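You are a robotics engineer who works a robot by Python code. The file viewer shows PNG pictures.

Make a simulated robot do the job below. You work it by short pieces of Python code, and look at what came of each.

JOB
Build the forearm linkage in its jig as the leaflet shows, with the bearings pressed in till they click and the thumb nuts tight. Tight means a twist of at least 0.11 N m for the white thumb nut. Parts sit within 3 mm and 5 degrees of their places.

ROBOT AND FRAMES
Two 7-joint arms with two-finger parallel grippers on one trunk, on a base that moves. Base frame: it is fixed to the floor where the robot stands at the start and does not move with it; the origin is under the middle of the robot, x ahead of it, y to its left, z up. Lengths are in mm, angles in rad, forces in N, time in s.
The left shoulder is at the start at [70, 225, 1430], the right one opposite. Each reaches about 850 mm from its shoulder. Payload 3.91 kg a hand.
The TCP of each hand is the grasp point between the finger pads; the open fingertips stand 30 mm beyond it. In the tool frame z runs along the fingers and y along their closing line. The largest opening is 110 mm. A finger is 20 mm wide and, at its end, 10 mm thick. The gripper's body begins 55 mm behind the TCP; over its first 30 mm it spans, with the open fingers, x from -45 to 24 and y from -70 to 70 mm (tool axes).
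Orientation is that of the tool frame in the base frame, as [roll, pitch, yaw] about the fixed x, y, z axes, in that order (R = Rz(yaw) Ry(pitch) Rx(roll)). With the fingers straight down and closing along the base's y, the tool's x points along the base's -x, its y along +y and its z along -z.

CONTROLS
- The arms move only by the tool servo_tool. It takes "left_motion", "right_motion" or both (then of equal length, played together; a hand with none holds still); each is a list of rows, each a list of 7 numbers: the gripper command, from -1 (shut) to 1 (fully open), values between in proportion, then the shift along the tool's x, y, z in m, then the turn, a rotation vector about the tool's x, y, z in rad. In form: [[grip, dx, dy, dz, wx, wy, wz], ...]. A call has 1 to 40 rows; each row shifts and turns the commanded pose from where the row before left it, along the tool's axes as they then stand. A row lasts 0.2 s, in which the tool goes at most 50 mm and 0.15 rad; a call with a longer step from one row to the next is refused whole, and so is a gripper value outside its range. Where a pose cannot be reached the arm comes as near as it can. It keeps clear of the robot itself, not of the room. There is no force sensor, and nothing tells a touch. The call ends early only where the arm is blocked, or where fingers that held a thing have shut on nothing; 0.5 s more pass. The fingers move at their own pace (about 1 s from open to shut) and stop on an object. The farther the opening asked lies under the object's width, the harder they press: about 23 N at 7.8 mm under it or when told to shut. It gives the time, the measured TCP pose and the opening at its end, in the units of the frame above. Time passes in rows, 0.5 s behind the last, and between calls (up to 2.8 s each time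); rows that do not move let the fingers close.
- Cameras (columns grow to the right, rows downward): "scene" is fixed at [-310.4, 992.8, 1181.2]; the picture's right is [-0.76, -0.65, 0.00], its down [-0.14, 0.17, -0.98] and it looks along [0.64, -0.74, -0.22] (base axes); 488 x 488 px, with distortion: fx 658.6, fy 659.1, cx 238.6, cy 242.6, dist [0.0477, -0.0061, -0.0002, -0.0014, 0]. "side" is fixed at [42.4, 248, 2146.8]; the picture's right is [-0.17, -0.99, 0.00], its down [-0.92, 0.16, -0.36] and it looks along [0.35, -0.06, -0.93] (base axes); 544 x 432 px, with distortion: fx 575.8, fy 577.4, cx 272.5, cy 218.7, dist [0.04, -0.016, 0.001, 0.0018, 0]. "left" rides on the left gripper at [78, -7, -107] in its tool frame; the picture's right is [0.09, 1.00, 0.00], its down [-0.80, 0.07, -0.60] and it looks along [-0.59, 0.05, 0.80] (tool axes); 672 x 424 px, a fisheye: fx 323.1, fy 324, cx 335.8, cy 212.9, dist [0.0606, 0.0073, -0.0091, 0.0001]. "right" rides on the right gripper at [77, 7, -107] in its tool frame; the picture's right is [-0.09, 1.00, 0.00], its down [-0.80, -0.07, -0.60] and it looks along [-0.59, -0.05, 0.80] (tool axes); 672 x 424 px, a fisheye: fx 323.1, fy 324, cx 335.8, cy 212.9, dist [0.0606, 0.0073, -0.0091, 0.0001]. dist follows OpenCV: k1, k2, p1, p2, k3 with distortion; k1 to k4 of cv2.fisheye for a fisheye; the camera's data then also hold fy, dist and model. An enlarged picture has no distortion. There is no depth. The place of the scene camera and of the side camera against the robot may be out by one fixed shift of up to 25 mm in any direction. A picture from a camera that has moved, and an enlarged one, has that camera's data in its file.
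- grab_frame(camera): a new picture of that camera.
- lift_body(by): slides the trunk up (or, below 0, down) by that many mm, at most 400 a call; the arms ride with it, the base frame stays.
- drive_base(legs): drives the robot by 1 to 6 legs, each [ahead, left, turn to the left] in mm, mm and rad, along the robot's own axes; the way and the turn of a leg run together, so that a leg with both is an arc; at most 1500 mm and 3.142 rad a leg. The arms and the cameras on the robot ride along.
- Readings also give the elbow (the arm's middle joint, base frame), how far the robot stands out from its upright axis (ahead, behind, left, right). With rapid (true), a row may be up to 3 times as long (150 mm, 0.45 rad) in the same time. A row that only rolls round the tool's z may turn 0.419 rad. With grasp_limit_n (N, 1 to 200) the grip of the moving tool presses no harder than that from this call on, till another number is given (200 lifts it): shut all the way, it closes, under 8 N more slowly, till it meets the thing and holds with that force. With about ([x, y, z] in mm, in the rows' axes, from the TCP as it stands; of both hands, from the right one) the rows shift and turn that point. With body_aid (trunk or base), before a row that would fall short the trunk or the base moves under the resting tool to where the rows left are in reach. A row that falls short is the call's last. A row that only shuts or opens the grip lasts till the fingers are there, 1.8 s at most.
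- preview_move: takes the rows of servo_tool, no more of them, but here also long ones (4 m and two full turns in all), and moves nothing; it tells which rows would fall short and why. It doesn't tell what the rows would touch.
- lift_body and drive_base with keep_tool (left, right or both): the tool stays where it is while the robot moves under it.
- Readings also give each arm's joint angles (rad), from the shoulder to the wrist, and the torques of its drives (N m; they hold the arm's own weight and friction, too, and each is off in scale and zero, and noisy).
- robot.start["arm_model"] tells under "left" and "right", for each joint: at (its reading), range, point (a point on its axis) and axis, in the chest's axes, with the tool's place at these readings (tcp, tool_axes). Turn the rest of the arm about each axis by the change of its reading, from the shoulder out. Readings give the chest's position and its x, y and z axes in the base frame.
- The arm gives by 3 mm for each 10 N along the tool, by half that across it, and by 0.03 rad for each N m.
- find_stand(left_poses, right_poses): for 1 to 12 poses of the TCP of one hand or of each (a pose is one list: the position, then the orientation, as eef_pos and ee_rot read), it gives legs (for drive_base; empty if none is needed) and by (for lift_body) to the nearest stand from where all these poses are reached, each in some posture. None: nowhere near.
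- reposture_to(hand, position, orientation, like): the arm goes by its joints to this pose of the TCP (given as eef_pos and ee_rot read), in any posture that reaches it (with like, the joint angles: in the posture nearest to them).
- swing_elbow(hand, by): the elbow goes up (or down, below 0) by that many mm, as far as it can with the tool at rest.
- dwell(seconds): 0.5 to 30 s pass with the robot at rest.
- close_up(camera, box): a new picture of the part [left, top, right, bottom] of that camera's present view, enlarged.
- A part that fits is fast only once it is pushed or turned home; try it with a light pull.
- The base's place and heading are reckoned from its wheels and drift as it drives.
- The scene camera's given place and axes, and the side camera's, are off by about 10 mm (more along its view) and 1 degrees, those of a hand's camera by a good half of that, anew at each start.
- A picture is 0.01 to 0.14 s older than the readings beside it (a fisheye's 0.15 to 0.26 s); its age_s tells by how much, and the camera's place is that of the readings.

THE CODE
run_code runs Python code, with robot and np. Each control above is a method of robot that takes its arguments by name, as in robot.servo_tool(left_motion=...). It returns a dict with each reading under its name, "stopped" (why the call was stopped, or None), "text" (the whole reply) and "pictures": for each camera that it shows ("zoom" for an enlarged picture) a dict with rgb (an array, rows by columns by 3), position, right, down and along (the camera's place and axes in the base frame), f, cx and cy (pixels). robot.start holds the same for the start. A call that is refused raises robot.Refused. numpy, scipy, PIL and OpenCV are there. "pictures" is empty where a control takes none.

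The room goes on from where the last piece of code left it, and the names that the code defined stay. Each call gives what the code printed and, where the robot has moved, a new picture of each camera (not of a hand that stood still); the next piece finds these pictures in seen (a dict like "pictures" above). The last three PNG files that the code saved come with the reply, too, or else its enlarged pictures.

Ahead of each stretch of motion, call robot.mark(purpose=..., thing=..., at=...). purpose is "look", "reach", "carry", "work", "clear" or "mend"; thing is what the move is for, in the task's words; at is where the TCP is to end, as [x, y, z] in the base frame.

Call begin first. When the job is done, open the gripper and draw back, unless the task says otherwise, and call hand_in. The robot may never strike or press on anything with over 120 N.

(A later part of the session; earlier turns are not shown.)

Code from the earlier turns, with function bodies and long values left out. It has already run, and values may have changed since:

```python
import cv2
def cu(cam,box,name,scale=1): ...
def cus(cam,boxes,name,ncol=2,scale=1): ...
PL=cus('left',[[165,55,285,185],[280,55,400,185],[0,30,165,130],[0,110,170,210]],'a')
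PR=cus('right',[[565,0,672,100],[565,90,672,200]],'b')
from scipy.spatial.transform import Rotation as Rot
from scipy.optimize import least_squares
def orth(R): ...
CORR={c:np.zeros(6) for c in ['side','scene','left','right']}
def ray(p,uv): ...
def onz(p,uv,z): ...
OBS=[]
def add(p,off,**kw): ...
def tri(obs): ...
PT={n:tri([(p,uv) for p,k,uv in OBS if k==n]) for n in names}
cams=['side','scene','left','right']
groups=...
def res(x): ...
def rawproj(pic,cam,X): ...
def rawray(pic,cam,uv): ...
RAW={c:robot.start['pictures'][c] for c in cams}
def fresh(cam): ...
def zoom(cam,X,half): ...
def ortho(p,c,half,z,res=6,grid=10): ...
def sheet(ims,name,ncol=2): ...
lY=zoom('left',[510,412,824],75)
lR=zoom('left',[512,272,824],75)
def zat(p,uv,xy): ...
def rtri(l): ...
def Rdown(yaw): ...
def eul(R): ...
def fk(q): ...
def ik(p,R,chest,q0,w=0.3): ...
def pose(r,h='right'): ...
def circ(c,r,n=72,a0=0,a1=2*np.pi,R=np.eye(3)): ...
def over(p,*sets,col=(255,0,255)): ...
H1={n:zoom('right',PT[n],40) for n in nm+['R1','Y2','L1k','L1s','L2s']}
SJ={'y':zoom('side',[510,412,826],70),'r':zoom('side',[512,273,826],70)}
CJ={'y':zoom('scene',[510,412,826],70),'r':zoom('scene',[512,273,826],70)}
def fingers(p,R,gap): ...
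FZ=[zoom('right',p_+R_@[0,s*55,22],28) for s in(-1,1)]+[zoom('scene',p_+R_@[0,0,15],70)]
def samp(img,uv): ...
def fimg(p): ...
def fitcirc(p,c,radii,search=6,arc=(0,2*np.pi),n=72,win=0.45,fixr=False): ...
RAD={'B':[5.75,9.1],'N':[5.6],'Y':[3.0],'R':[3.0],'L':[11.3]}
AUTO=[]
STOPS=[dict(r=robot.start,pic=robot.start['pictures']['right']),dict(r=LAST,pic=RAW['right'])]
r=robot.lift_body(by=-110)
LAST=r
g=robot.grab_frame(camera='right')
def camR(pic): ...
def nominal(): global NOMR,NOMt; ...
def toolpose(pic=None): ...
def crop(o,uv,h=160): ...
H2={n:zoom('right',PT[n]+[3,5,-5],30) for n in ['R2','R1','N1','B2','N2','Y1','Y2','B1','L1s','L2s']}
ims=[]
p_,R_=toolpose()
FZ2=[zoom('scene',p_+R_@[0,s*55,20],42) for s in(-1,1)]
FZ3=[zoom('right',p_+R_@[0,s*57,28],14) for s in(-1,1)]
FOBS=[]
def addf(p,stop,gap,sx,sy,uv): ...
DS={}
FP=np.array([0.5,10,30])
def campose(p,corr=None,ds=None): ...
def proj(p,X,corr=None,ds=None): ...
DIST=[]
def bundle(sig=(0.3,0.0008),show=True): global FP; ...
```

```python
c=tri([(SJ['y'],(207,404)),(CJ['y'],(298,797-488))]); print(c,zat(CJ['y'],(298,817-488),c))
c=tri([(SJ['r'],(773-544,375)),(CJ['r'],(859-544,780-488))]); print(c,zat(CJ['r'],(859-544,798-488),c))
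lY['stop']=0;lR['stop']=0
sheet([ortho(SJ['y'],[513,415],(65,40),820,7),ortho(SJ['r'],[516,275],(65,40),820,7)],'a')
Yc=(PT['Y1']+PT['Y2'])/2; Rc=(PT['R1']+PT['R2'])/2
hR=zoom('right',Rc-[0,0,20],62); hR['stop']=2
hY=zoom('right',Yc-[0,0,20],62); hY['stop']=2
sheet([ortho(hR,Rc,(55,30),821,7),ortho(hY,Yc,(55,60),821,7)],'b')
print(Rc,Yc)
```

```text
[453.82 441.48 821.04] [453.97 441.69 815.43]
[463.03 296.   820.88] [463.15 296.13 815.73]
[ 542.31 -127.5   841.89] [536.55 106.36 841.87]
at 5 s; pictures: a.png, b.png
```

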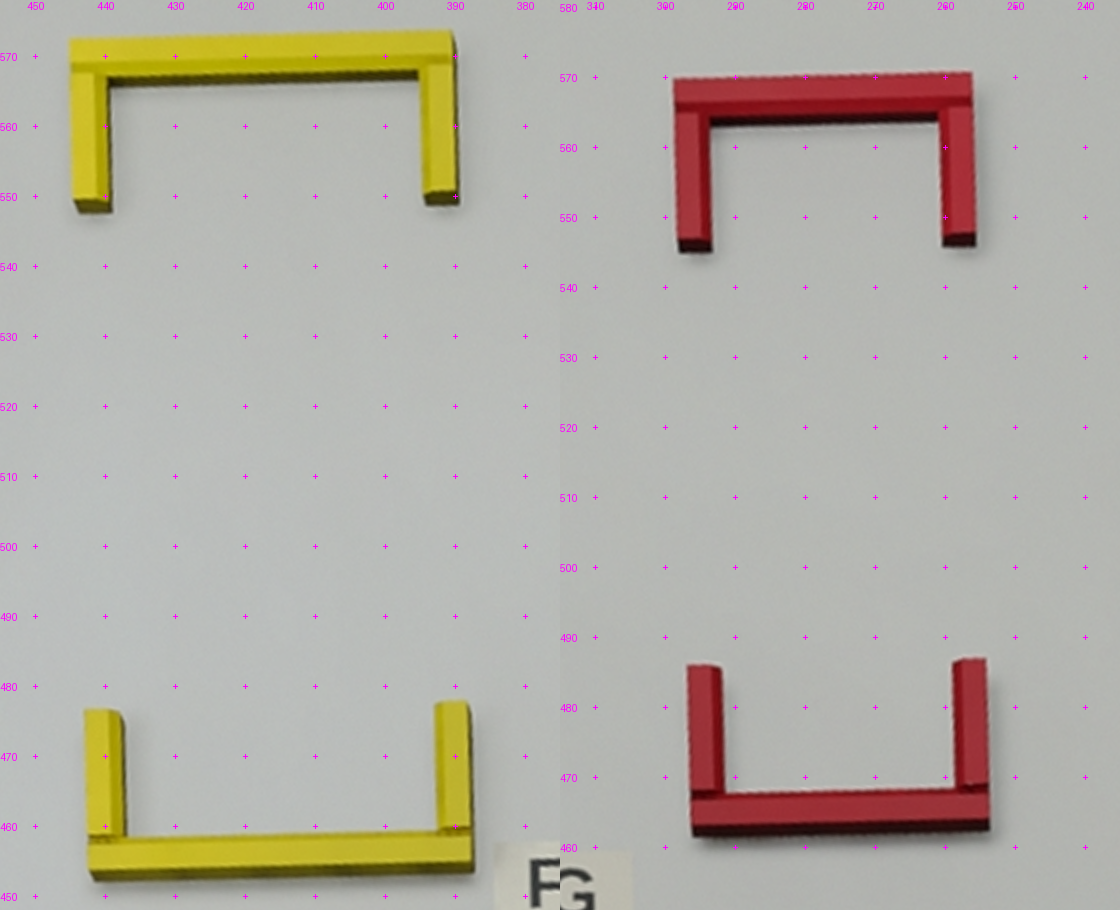

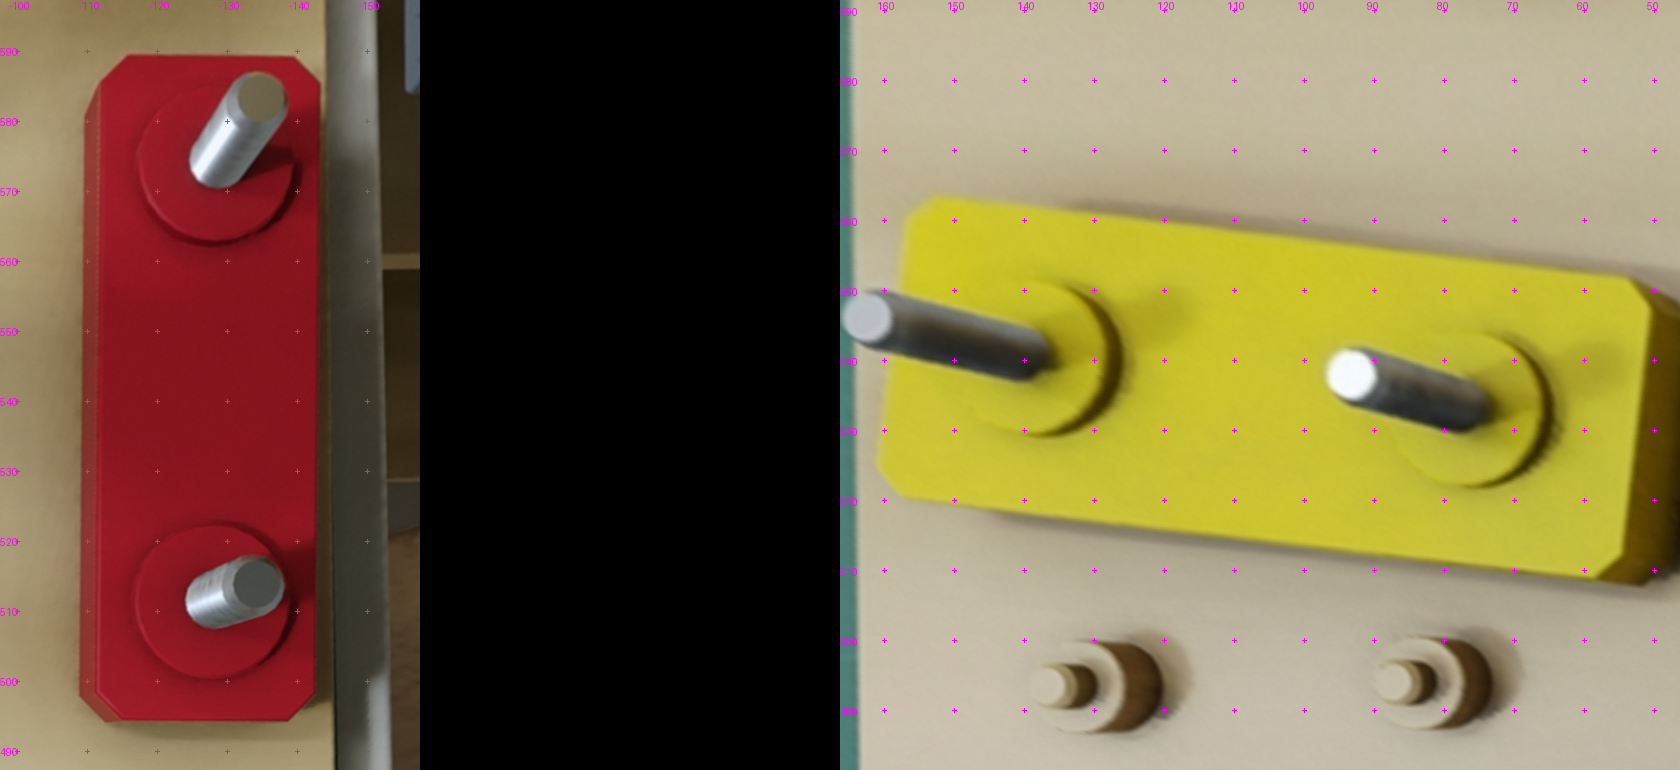

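```python
JY=0.0215; POCK={'R':np.array([516.7,276.4]),'Y':np.array([513.5,416.4])}
ZT=809.0; ZJ=815.0
GRIP=1.0
def gv(gap): return float(np.clip(gap/55-1,-1,1))
def yawof(R): return float(np.arctan2(-R[0,1],R[1,1]))
YAW=0.0   # unwrapped yaw of the hand
def state(r=None,quiet=False):
    global LAST,YAW,TP,TR
    if r is not None: LAST=r
    fresh('right'); STOPS.append(dict(r=LAST,pic={k:v for k,v in RAW['right'].items() if k!='rgb'}))
    TP,TR=toolpose(); y=yawof(TR); YAW=y+2*np.pi*np.round((YAW-y)/(2*np.pi))
    if not quiet:
        print('#%d t=%.1f stopped=%s tool'%(len(STOPS)-1,LAST['t'],LAST['stopped']),TP,'read',np.array(LAST['right_eef_pos']),'yaw %.4f'%YAW,'tilt(mrad)',TR[:2,2]*1000,'gap',LAST['right_finger_gap'])
        print('   q',np.array(LAST['right_joint angles']),'tau',np.array(LAST['right_joint torques']),'chest z',LAST['chest position'][2])
_zoom=zoom
def zoom(cam,X,half):
    p=_zoom(cam,X,half)
    if cam=='right': p['stop']=len(STOPS)-1
    return p
def rounded(W,rad):
    W=[np.array(w,float) for w in W]; out=[W[0]]
    for i in range(1,len(W)-1):
        a,b,c=W[i-1],W[i],W[i+1]; la,lc=np.linalg.norm(a-b),np.linalg.norm(c-b); ra,rc=rad[i-1] if not np.isscalar(rad) else (rad,rad)
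        ra=min(ra,la*(1 if i==1 else .5)); rc=min(rc,lc*(1 if i==len(W)-2 else .5))
        A=b+(a-b)/max(la,1e-9)*ra; C=b+(c-b)/max(lc,1e-9)*rc
        out+=[(1-t)**2*A+2*t*(1-t)*b+t*t*C for t in np.linspace(0,1,20)]
    out.append(W[-1]); return np.array(out)
def plan(p0,R0,y0,W,y1,rad=40,vmax=42,acc=10,turn=(0,1),R1=None):
    C=rounded([p0]+list(W),rad); s=np.r_[0,np.cumsum(np.linalg.norm(np.diff(C,axis=0),axis=1))]; L=s[-1]; dy=y1-y0
    for N in range(1,41):
        k=np.arange(N); v=np.minimum(vmax,np.minimum(acc*(k+.6),acc*(N-k-.4)))
        if v.sum()<L: continue
        ss=np.cumsum(v)/v.sum()*L
        on=np.where((ss>=turn[0]*L-1e-9)&(np.r_[0,ss[:-1]]<=turn[1]*L+1e-9))[0]; m=len(on); j=np.arange(m)
        w=np.minimum(0.145,np.minimum(0.06*(j+1),0.06*(m-j)))
        if w.sum()>=abs(dy): break
    else: raise Exception('too long')
    ww=np.zeros(N); ww[on]=w; yy=y0+dy*np.cumsum(ww)/ww.sum()
    t0=Rot.from_matrix(R0@Rdown(y0).T).as_rotvec(); t1=np.zeros(3) if R1 is None else Rot.from_matrix(R1@Rdown(y1).T).as_rotvec()
    return [(np.array([np.interp(ss[i],s,C[:,a]) for a in range(3)]),Rot.from_rotvec(t0+(t1-t0)*(i+1)/N).as_matrix()@Rdown(yy[i])) for i in range(N)]
def torows(p,R,poses,g):
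    rows=[]
    for i,(q,Q) in enumerate(poses):
        rows.append([float(g if np.isscalar(g) else g[i])]+[float(v) for v in R.T@(q-p)/1000]+[float(v) for v in Rot.from_matrix(R.T@Q).as_rotvec()]); p,R=q,Q
    return rows
TP,TR=toolpose(); CP,CR=TP.copy(),TR.copy()
def send(rows,quiet=False,**kw):
    global CP,CR,GRIP,YAW
    r=robot.servo_tool(right_motion=rows,**kw)
    for w in rows: CP=CP+CR@np.array(w[1:4])*1000; CR=CR@Rot.from_rotvec(w[4:]).as_matrix(); YAW-=w[6]
    GRIP=rows[-1][0]
    if r['stopped'] or 'short' in r['text']: print(r['text'])
    state(r,quiet)
    if not quiet: print('   tool-cmd',TP-CP,Rot.from_matrix(TR@CR.T).as_rotvec()*1000)
    return r
def go(W,yaw=None,gap=None,tail=[],**kw):
    g=GRIP if gap is None else gv(gap)
    return send(torows(TP,TR,plan(TP,TR,YAW,W,YAW if yaw is None else yaw,**kw),g)+tail)
robot.mark(purpose='reach',thing='red block',at=[542.3,-127.5,841.5])
r=go([[542.3,-127.5,895],[542.3,-127.5,866]],-0.005,52,rad=25,vmax=20,acc=8)
print(r['text'])
ims=[]
for n in ['R1','R2']:
    p=zoom('right',PT[n],25); c,rr,e=fitcirc(p,PT[n],RAD[n[0]],search=1.5); print(n,c-PT[n],rr,e); AUTO.append((p,n,proj(p,c))); ims.append(over(p,circ(c,rr[0]),fingers(TP,TR,LAST['right_finger_gap'])))
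sheet(ims,'a')
```

```text
#3 t=7.4 stopped=None tool [ 542.11 -127.65  866.68] read [ 541.2 -128.5  867.3] yaw -0.0045 tilt(mrad) [-0.12 -0.36] gap 52.0
   q [ 0.35  0.22  0.51  1.23  0.17 -1.64 -0.71] tau [11.38  6.08  2.24  8.73 -0.11  0.01  0.01] chest z 1321.2
   tool-cmd [-0.19 -0.15  0.68] [-0.36  0.12  0.48]
t: 7.4
left_eef_pos: [486.8, 778.1, 992.8]
left_ee_rot: [-3.141, -0.003, -3.141]
left_finger_gap: 109.9
left_joint angles: [-0.815, 2.121, 0.312, 1.792, -0.929, 0.239, 2.182]
left_joint torques: [8.83, 9.76, 6.49, -1.68, -0.07, -0.03, -0.14]
left_elbow: [247.9, 847.5, 1419.0]
right_eef_pos: [541.2, -128.5, 867.3]
right_ee_rot: [-3.141, 0.0, 3.138]
right_finger_gap: 52.0
right_joint angles: [0.349, 0.216, 0.51, 1.232, 0.169, -1.641, -0.712]
right_joint torques: [11.38, 6.08, 2.24, 8.73, -0.11, 0.01, 0.01]
right_elbow: [235.8, 71.1, 1054.1]
right joints allow a turn about the tool's z of: [6.109, -4.014]
trunk travel left (down, up): [-815.0, 125.0]
robot x, y, heading: [47.5, 368.1, 0.004]
stands out: [542.0, 265.0, 555.0, 553.0]
chest position: [55.0, 369.8, 1321.2]
chest axes: [[1.0, 0.001, -0.0038], [-0.001, 1.0, -0.0003], [0.0037, 0.0003, 1.0]]
R1 [ 1.08 -0.18  0.  ] [2.99] 0.023662810944679702
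R2 [0.92 0.09 0.  ] [2.98] 0.023284483899420172
at 7 s; pictures: scene, right, side, a.png
```

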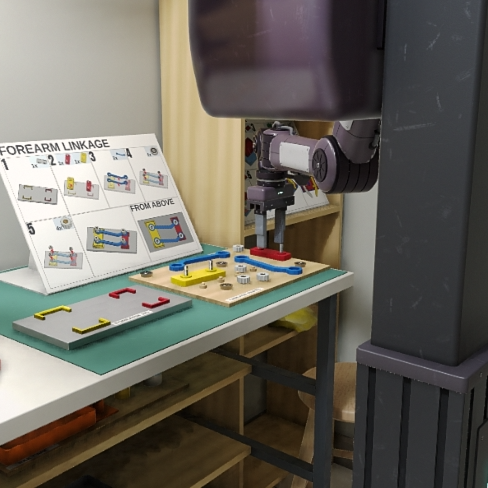

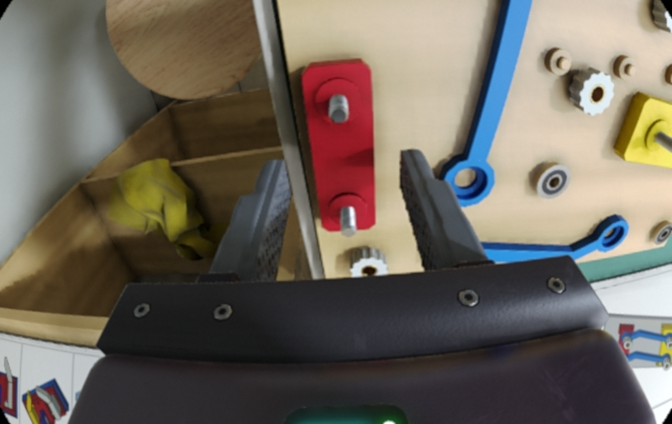

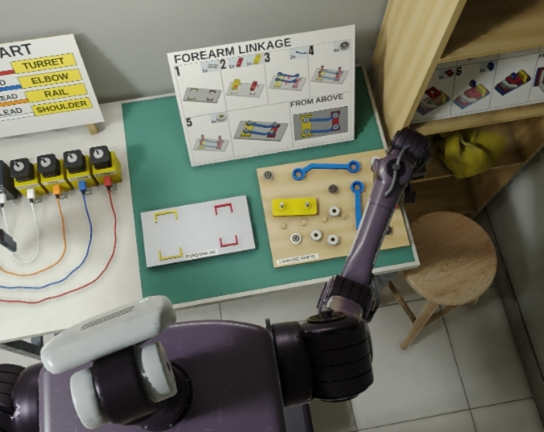

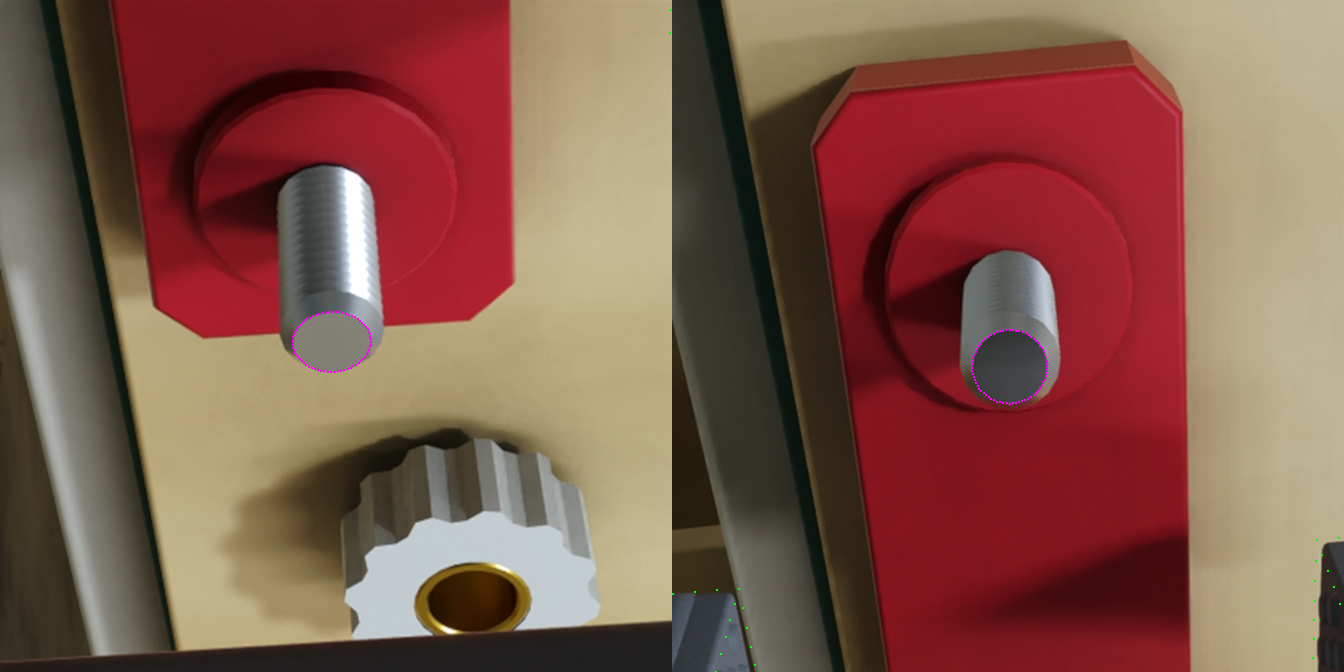

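```python
RAD={'B':[5.62,9.15],'N':[5.6],'Y':[3.0],'R':[3.0],'L':[11.3],'P':[2.4],'S':[3.0]}
def landmarks(ns,half=22,search=2.0,name='a',keep=True):
    ims=[];out={}
    for n in ns:
        try: p=zoom('right',PT[n],half)
        except robot.Refused: print(n,'off');continue
        c,rr,e=fitcirc(p,PT[n],RAD[n[0]],search=search); print(n,c-PT[n],rr,round(e,3))
        if keep and e<0.075: AUTO.append((p,n,proj(p,c)))
        out[n]=c; ims.append(crop(over(p,circ(c,rr[-1],36),c),proj(p,c),200)); p.pop('fi',None)
    if name: sheet(ims,name,3)
    return out
_=landmarks(['B2','N2','L2s','B1'])
gp=LAST['right_finger_gap']
FZ4=[zoom('right',TP+TR@[0,s*(gp/2+2),28],14) for s in(-1,1)]
FZ5=zoom('scene',TP+TR@[0,0,25],50)
sheet([(255*(z['rgb']/255.)**0.7).astype(np.uint8) for z in FZ4],'b')
sheet([cv2.resize((255*(FZ5['rgb']/255.)**0.7).astype(np.uint8),None,fx=2,fy=2,interpolation=cv2.INTER_CUBIC)],'c')
```

```text
B2 [1.05 0.17 0.  ] [5.64 9.22] 0.021
N2 [0.9  0.33 0.  ] [5.53] 0.042
L2s [0.94 0.34 0.  ] [11.21] 0.142
B1 [1.37 0.7  0.  ] [5.64 9.21] 0.023
at 7 s; pictures: a.png, b.png, c.png
```

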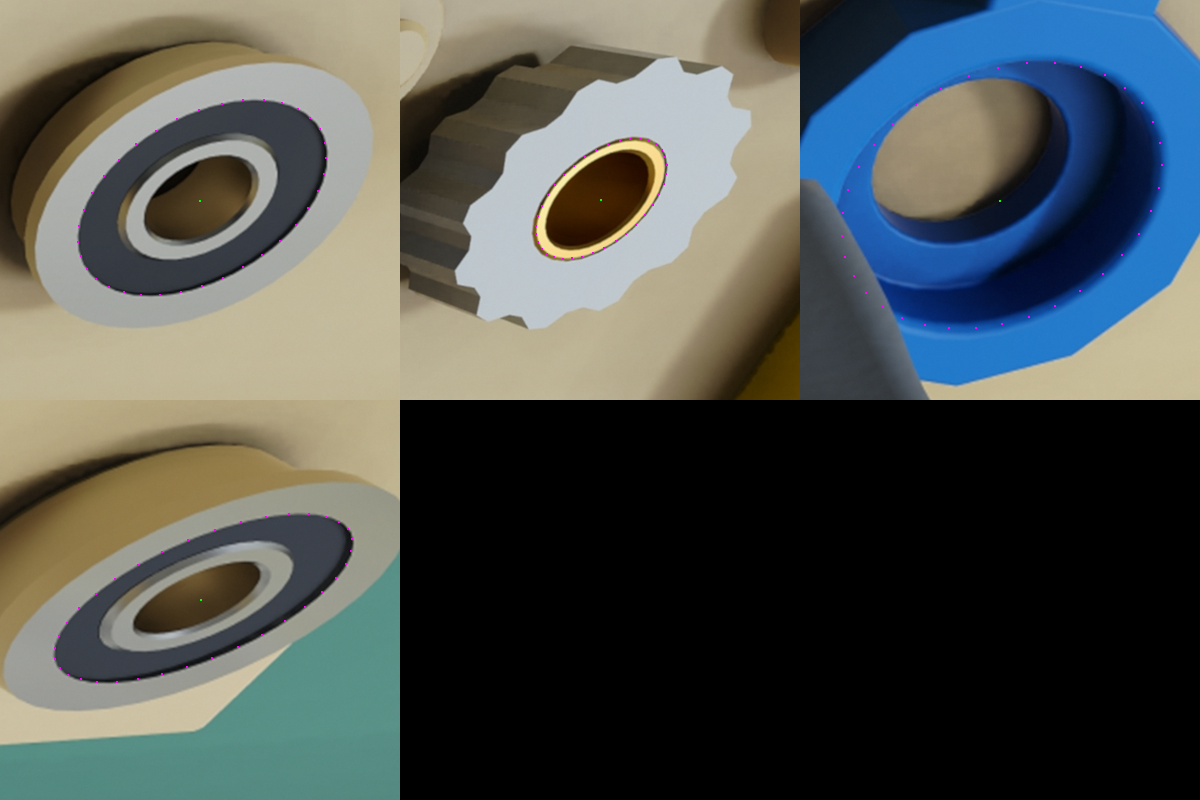

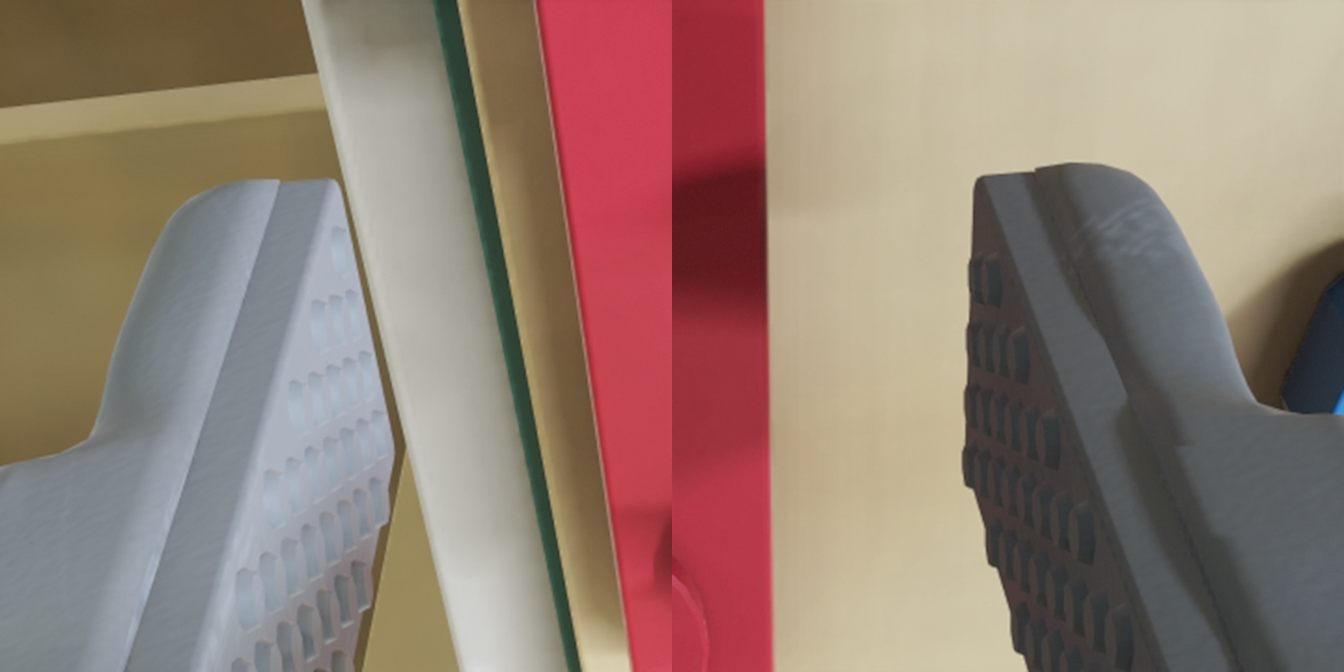

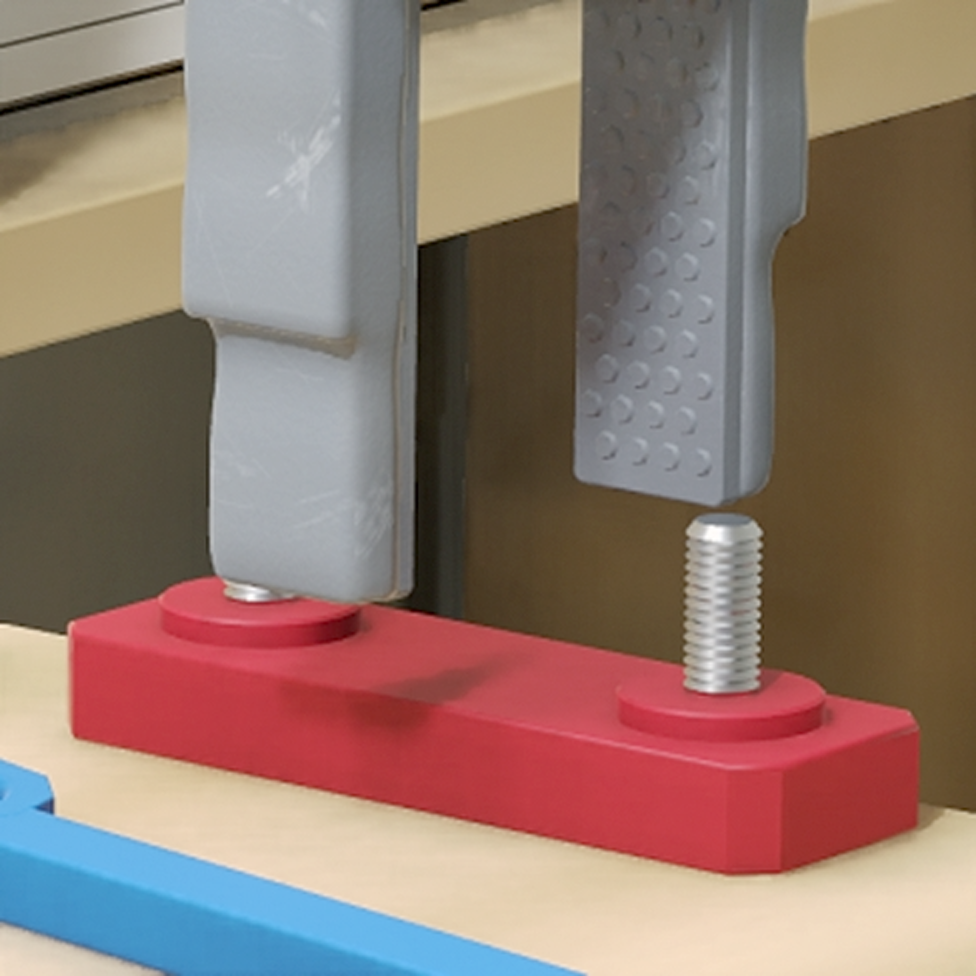

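```python
addf(FZ4[0],3,52,1,-1,(338,177));addf(FZ4[1],3,52,1,1,(975-672,176))
addf(FZ5,3,52,-1,-1,(574/2-.25,480/2-.25));addf(FZ5,3,52,1,-1,(723/2-.25,507/2-.25));addf(FZ5,3,52,1,1,(414/2-.25,596/2-.25))
add(FZ5,(0,0),R2=(724/2-.25,520/2-.25))
def toolpose(pic=None,ds=None):
    if pic is None: pic=RAW['right']; ds=DS.get(('right',len(STOPS)-1))
    if 'R0' not in pic: pic['R0']=camR(pic)
    R=pic['R0']; t=np.array(pic['position'])
    if ds is not None: t=t+R@ds[:3]; R=R@cv2.Rodrigues(np.array(ds[3:]))[0]
    R=R@NOMR.T; return t-R@NOMt,R
def stopprior(s,d):
    tp,tR=toolpose(STOPS[s]['pic'],d); rp,rR=pose(STOPS[s]['r'])
    return np.r_[d[:3]/0.5,d[3:]/0.001,(tp-rp)/0.5,cv2.Rodrigues(tR@rR.T)[0][:,0]/0.001]
def logR(R): return np.array([R[2,1]-R[1,2],R[0,2]-R[2,0],R[1,0]-R[0,1]])/2
def stopprior(s,d):
    tp,tR=toolpose(STOPS[s]['pic'],d); rp,rR=pose(STOPS[s]['r'])
    return np.r_[d[:3]/0.5,d[3:]/0.001,(tp-rp)/0.5,logR(tR@rR.T)/0.001]
def bundle(show=True):
    global FP,TP,TR
    nominal()
    allobs=[(p,k,uv,1.2) for p,k,uv in OBS]+[(p,k,uv,max(0.8,p['f']/2500)) for p,k,uv in AUTO]
    names=sorted({k for _,k,_,_ in allobs}); st=sorted({(p['cam'],p['stop']) for p,_,_,_ in allobs if p['cam'] in('left','right')}|{('right',f[1]) for f in FOBS})
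    ix={};n=0
    for k,m in [(c,6) for c in cams]+[(s,6) for s in st]+[(k,3) for k in names]+[('FP',3)]: ix[k]=np.arange(n,n+m);n+=m
    x0=np.zeros(n)
    for c in cams:x0[ix[c]]=CORR[c]
    for s in st:x0[ix[s]]=DS.get(s,0)
    for k in names:x0[ix[k]]=PT[k]
    x0[ix['FP']]=FP; Z=np.zeros(6); T=[]
    for p,k,uv,w in allobs:
        if p['cam'] in('left','right'): T.append(([p['cam'],(p['cam'],p['stop']),k],lambda c,d,X,p=p,uv=uv,w=w:(proj(p,X,c,d)-uv)/w))
        else: T.append(([p['cam'],k],lambda c,X,p=p,uv=uv,w=w:(proj(p,X,c,Z)-uv)/w))
    for p,s,gap,sx,sy,uv in FOBS:
        def ff(c,d,f,p=p,uv=uv,s=s,gap=gap,sx=sx,sy=sy):
            tp,tR=toolpose(STOPS[s]['pic'],d); return (proj(p,tp+tR@[sx*f[1],sy*(gap/2+f[0]),f[2]],c,d if p['cam']=='right' else Z)-uv)/(1.5 if p['cam']=='right' else 0.8)
        T.append(([p['cam'],('right',s),'FP'],ff))
    for c in cams:
        s=np.repeat((15,0.015) if c in('side','scene') else (4,0.006),3); T.append(([c],lambda v,s=s:v/s))
    for s in st:
        if s[1]==0 or s[0]=='left': T.append(([s],lambda v:v/np.repeat((4,0.004),3)))
        else: T.append(([s],lambda v,s=s:stopprior(s[1],v)))
    T.append((['FP'],lambda f:(f-[0.5,9.8,30])/[0.3,0.3,0.1]))
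    for g in groups:
        g=[k for k in g if k in names]
        if len(g)>1: T.append((g,lambda *P:(np.array([q[2] for q in P])-np.mean([q[2] for q in P]))/0.05))
    for a,b,d,w in DIST: T.append(([a,b],lambda A,B,d=d,w=w:np.array([(np.linalg.norm(A-B)-d)/w])))
    for k in names: T.append(([k],lambda X,X0=PT[k].copy():(X-X0)/30))
    x=x0.copy()
    for it in range(5):
        H=np.zeros((n,n));g=np.zeros(n);rs=[]
        for keys,f in T:
            v=[x[ix[k]].copy() for k in keys]; r0=f(*v); J=[]
            for a in v:
                for j in range(len(a)):
                    a[j]+=1e-5; J.append((f(*v)-r0)/1e-5); a[j]-=1e-5
            J=np.array(J).T; I=np.concatenate([ix[k] for k in keys]); w=1/np.sqrt(1+(r0/2)**2) if it>0 else np.ones(len(r0))
            H[np.ix_(I,I)]+=J.T@(J*w[:,None]); g[I]+=J.T@(w*r0); rs.append(r0)
        x-=np.linalg.solve(H+1e-6*np.eye(n),g)
    sd=np.sqrt(np.diag(np.linalg.inv(H+1e-6*np.eye(n))))
    for c in cams:
        CORR[c]=x[ix[c]]
        if c in('right','scene'): print(c,CORR[c][:3],np.degrees(CORR[c][3:]),sd[ix[c]][:3],np.degrees(sd[ix[c]][3:]))
    for s in st: DS[s]=x[ix[s]]
    for s in st[-5:]: print(s,DS[s][:3],DS[s][3:]*1000)
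    for k in names:
        PT[k]=x[ix[k]]
        if show is True or (show and k in show): print(k,PT[k],sd[ix[k]])
    FP=x[ix['FP']]; print('FP',FP,'NOM',NOMt)
    R=np.array(rs[:len(allobs)+len(FOBS)]); print('rms',np.sqrt((R**2).mean()),'fingers',np.sqrt((R[len(allobs):]**2).mean()))
    print('bad',[(o[0]['cam'],o[0].get('stop'),o[1],np.round(r,1)) for o,r in zip(allobs,R) if np.abs(r).max()>3])
    settool()
def settool():
    global TP,TR,YAW
    TP,TR=toolpose(); y=yawof(TR); YAW=y+2*np.pi*np.round((YAW-y)/(2*np.pi))
    print('tool',TP,'yaw %.4f'%YAW,'tilt',TR[:2,2]*1000,'tool-cmd',TP-CP,logR(TR@CR.T)*1000)
bundle(show=['R1','R2','B2','N2','Y1','Y2'])
Rc=(PT['R1']+PT['R2'])/2; d=PT['R1']-PT['R2']; yR=np.arctan2(d[1],d[0]); ZT=PT['R1'][2]-33; print(Rc,yR,ZT)
def grow(g): return [[g,0,0,0,0,0,0]]
r=go([[Rc[0],Rc[1],ZT+32.5]],yR,tail=grow(-1),vmax=12,acc=6)
_=landmarks(['R1','R2','B2','N2'],keep=False)
```

```text
scene [ 2.44 14.37  2.01] [-0.38  0.67  0.02] [1.7  1.2  2.95] [0.05 0.07 0.05]
right [-3.53 -0.82  6.53] [-0.15 -0.01  0.1 ] [0.18 0.22 0.29] [0.08 0.06 0.04]
('left', 0) [ 0.7  -0.7   1.83] [-1.6   1.63  0.18]
('right', 0) [4.12 1.81 3.08] [-3.    2.83 -0.74]
('right', 1) [-0.25  0.06 -0.01] [ 0.61 -0.98  0.53]
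('right', 2) [0.4  0.21 0.13] [-0.85 -0.35 -1.01]
('right', 3) [-0.01 -0.6  -0.08] [-0.02  0.57 -0.27]
B2 [568.54   2.65 816.58] [0.28 0.3  0.35]
N2 [509.27  12.22 822.76] [0.28 0.31 0.34]
R1 [ 573.12 -127.85  842.41] [0.27 0.24 0.32]
R2 [ 511.25 -127.41  842.44] [0.25 0.24 0.31]
Y1 [539.96 136.51 842.42] [0.33 0.53 0.32]
Y2 [532.78  75.12 842.4 ] [0.3  0.41 0.32]
FP [ 0.53  9.74 29.99] NOM [  77.82    6.68 -107.36]
rms 0.879491039441688 fingers 1.307173083208675
bad [('right', 0, 'L2k', array([-0.1,  4.4])), ('right', 1, 'R1', array([-1.6, -3.1])), ('right', 2, 'R2', array([3.7, 1.1]))]
tool [ 541.36 -127.75  866.54] yaw -0.0037 tilt [-0.05 -0.12] tool-cmd [-0.94 -0.25  0.54] [-0.12  0.05  1.27]
[ 542.18 -127.63  842.42] -0.0071391653973491695 809.4121295774287
#4 t=9.5 stopped=None tool [ 543.01 -127.87  842.15] read [ 542.7 -128.3  842.2] yaw -0.0021 tilt(mrad) [-3.72 -0.23] gap 31.0
   q [ 0.36  0.21  0.52  1.15  0.16 -1.57 -0.71] tau [12.31  6.43  2.2   8.4  -0.13  0.06  0.02] chest z 1321.2
   tool-cmd [-0.12 -0.49  0.78] [-0.34  3.77  6.32]
R1 [-0.55 -0.17  0.  ] [2.96] 0.019
R2 [-0.21 -0.55  0.  ] [2.94] 0.024
B2 [-0.5  -0.29  0.  ] [5.58 9.12] 0.022
N2 [-0.16 -0.52  0.  ] [5.66] 0.005
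at 10 s; pictures: scene, right, side, a.png
```

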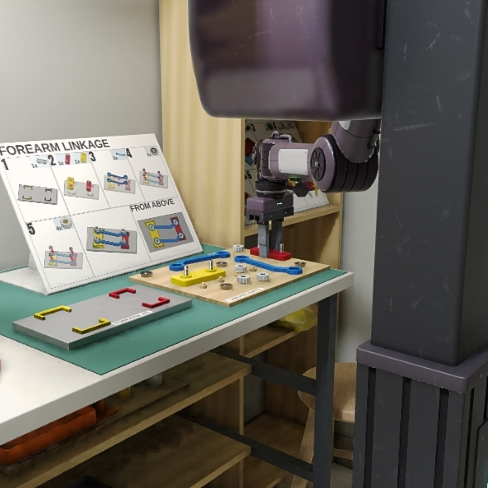

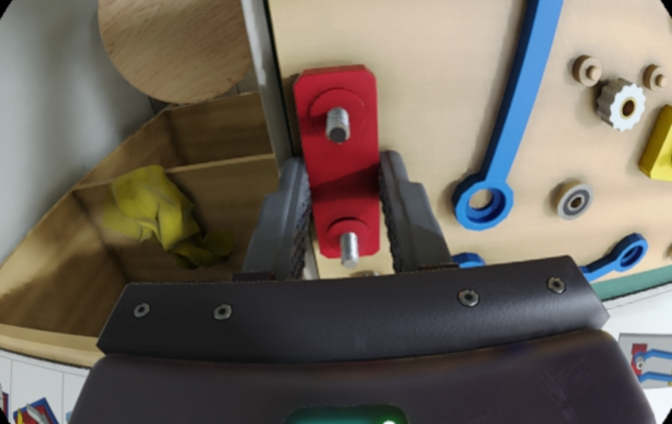

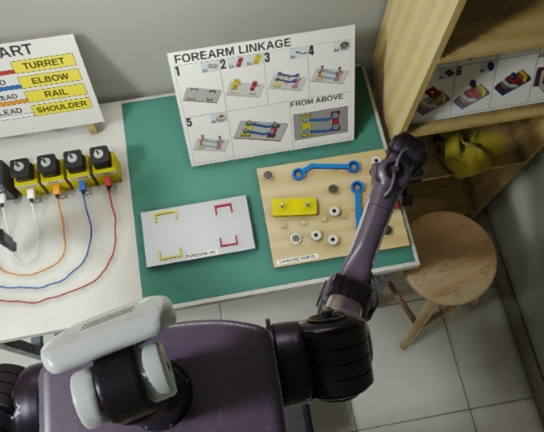

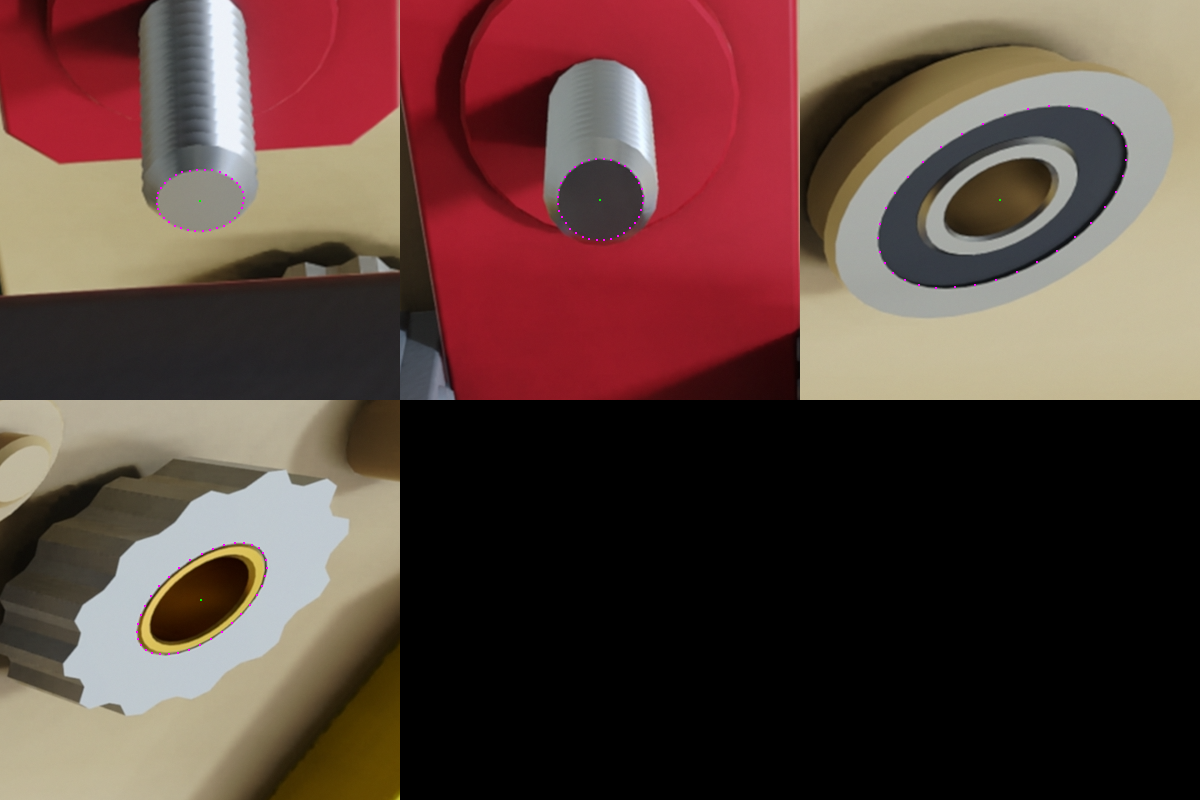

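```python
HELD={k:(_[k]-TP)@TR for k in ['R1','R2']}; print(HELD)
def state(r=None,quiet=False):
    global LAST,YAW,TP,TR
    if r is not None: LAST=r
    fresh('right'); STOPS.append(dict(r={k:v for k,v in LAST.items() if k!='pictures'},pic={k:v for k,v in RAW['right'].items() if k!='rgb'}))
    s=len(STOPS)-1; RAW['right']['stop']=s
    DS[('right',s)]=least_squares(lambda d:stopprior(s,d),np.zeros(6),x_scale=[1,1,1,.002,.002,.002]).x
    TP,TR=toolpose(); y=yawof(TR); YAW=y+2*np.pi*np.round((YAW-y)/(2*np.pi))
    if not quiet:
        print('#%d t=%.1f stopped=%s tool'%(s,LAST['t'],LAST['stopped']),TP,'yaw %.4f'%YAW,'tilt(mrad)',TR[:2,2]*1000,'gap',LAST['right_finger_gap'])
        print('   q',np.array(LAST['right_joint angles']),'tau',np.array(LAST['right_joint torques']),'chest z',LAST['chest position'][2])
ZJ=ZT+6
robot.mark(purpose='carry',thing='red block',at=[517.7,276.2,848])
r=go([[TP[0],TP[1],905],[517.7,276.0,905],[517.7,276.0,859]],JY+0.0,rad=[(50,70),(38,70)],turn=(0.15,0.85))
hz=[zoom('right',[516.7+s*42,276,826],36) for s in(-1,1)]
sz=zoom('scene',[516.7,276,828],65); sd_=zoom('side',[516.7,276,828],65)
sheet(hz+[sz,sd_],'a')
```

```text
{'R1': array([-29.57,  -0.09,  -0.37]), 'R2': array([31.97, -0.15, -0.16])}
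t: 13.6
left_eef_pos: [488.2, 779.6, 992.3]
left_ee_rot: [-3.141, -0.004, -3.141]
left_finger_gap: 109.9
left_joint angles: [-0.82, 2.122, 0.314, 1.789, -0.927, 0.239, 2.182]
left_joint torques: [9.48, 8.8, 6.05, -1.67, 0.01, -0.15, -0.19]
left_elbow: [254.4, 846.7, 1416.8]
right_eef_pos: [535.5, -40.2, 904.7]
right_ee_rot: [-3.141, 0.006, 3.135]
right_finger_gap: 0.0
right_joint angles: [0.75, 0.991, -0.826, 1.299, -1.457, -0.4, 1.7]
right_joint torques: [12.37, 7.52, 10.2, 2.62, -0.15, 0.17, -0.02]
right_elbow: [248.1, -100.0, 1202.2]
right joints allow a turn about the tool's z of: [1.222, -4.887]
trunk travel left (down, up): [-816.0, 124.0]
robot x, y, heading: [47.5, 368.1, 0.004]
stands out: [530.0, 265.0, 555.0, 541.0]
chest position: [56.0, 369.2, 1320.5]
chest axes: [[1.0, 0.001, -0.0041], [-0.001, 1.0, -0.0006], [0.0041, 0.0006, 1.0]]
stopped in row 6 (right hand): the held thing left the tool; the commanded pose is now the measured one
#5 t=13.6 stopped=stopped in row 6 (right hand): the held thing left the tool; the commanded pose is now the measured one tool [535.67 -40.54 904.48] yaw -0.0065 tilt(mrad) [5.33 0.02] gap 0.0
   q [ 0.75  0.99 -0.83  1.3  -1.46 -0.4   1.7 ] tau [12.37  7.52 10.2   2.62 -0.15  0.17 -0.02] chest z 1320.5
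   tool-cmd [  15.36 -317.18   46.22] [ -0.2   -1.56 -21.63]
Traceback (most recent call last):
  File "code20", line 15, in <module>
    hz=[zoom('right',[516.7+s*42,276,826],36) for s in(-1,1)]
        ~~~~^^^^^^^^^^^^^^^^^^^^^^^^^^^^^^^^^
  File "code17", line 17, in zoom
    p=_zoom(cam,X,half)
  File "code6", line 24, in zoom
    p=robot.close_up(camera=cam,box=box)['pictures']['zoom']; p['cam']=cam; return p
      ~~~~~~~~~~~~~~^^^^^^^^^^^^^^^^^^^^
Refused: 688 is not a number from 0 to 672
at 14 s; pictures: scene, right, side
```

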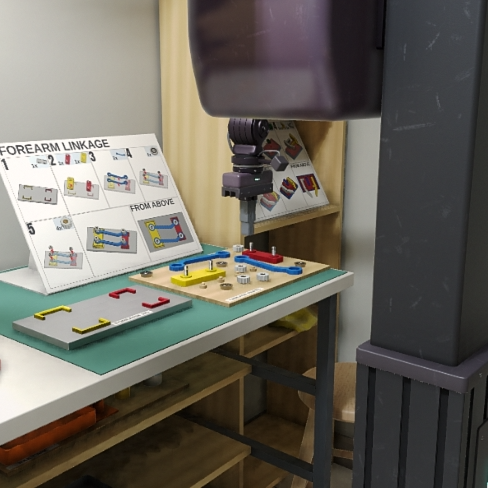

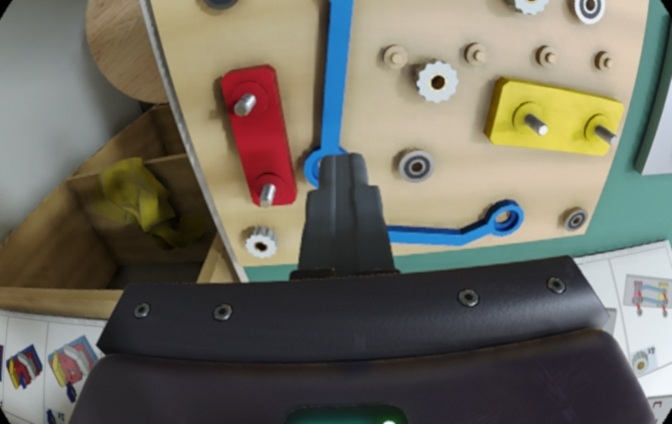

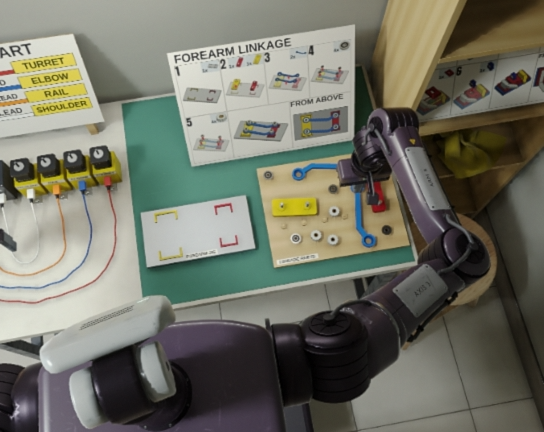

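```python
CP,CR=TP.copy(),TR.copy()
_=landmarks(['B2','N2','N1','B1','Y1','Y2','L1k'],name='a')
sheet([zoom('side',[520,-60,820],130),zoom('scene',[540,-80,830],90),zoom('right',[545,-90,825],70),zoom('scene',TP,70)],'b')
for k in ['B4','L2k','N3','N4','B3']:
    p=zoom('side',PT[k],50); c,rr,e=fitcirc(p,PT[k],RAD[k[0]],search=3); print(k,c-PT[k],rr,e)
rows=torows(TP,TR,plan(TP,TR,YAW,[[517.7,276.0,905],[517.7,276.0,859]],JY),-1)
print(robot.preview_move(right_motion=rows)['text'])
print(np.array(torows(*toolpose(STOPS[4]['pic']),plan(*toolpose(STOPS[4]['pic']),0,[[543,-128,905],[517.7,276.0,905],[517.7,276.0,859]],JY,rad=[(50,70),(38,70)],turn=(0.15,0.85)),-1))*1000)
```

```text
B2 [-0.18  1.72  0.  ] [5.64 9.17] 0.257
N2 [-1.25 -2.01  0.  ] [5.72] 0.247
N1 [-0.22 -1.06  0.  ] [5.72] 0.205
B1 [1.52 2.27 0.  ] [5.56 9.16] 0.229
Y1 [-2.1   1.26  0.  ] [2.92] 0.158
Y2 [-1.61  0.12  0.  ] [3.18] 0.15
L1k [-1.93  1.42  0.  ] [11.25] 0.278
B4 [-0.3 -0.2  0. ] [5.52 9.2 ] 0.03901955840668192
L2k [-0.22 -0.03  0.  ] [11.17] 0.05786669952509271
N3 [ 0.16 -0.1   0.  ] [5.67] 0.029761168891594192
N4 [ 0.05 -0.09  0.  ] [5.62] 0.03337760896062125
B3 [ 0.06 -0.    0.  ] [5.69 9.12] 0.03485712105618255
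every row is in reach
[[-1000.       0.02    -0.01    -5.66    -0.01    -0.23    -0.13]
 [-1000.       0.09     0.49   -15.08    -0.01    -0.23    -0.13]
 [-1000.       0.67     9.13   -22.4     -0.01    -0.23    -0.13]
 [-1000.       1.92    29.02   -16.42    -0.01    -0.23    -1.18]
 [-1000.       2.49    39.32    -3.28    -0.01    -0.23    -2.23]
 [-1000.       2.41    39.57     0.      -0.01    -0.23    -2.66]
 [-1000.       2.3     39.58     0.      -0.01    -0.23    -2.66]
 [-1000.       2.2     39.59     0.      -0.01    -0.23    -2.66]
 [-1000.       2.09    39.59     0.      -0.01    -0.23    -2.66]
 [-1000.       1.99    39.6      0.      -0.01    -0.23    -2.66]
 [-1000.       1.88    39.6      0.      -0.01    -0.23    -2.66]
 [-1000.       1.78    39.61     0.      -0.01    -0.23    -2.23]
 [-1000.       1.4     32.91     5.66    -0.01    -0.23    -1.18]
 [-1000.       0.55    13.56    19.79    -0.01    -0.23    -0.13]
 [-1000.       0.09     2.34    14.89    -0.01    -0.23    -0.13]
 [-1000.       0.01     0.17     5.66    -0.01    -0.23    -0.13]]
at 14 s; pictures: scene, side, a.png, b.png
```

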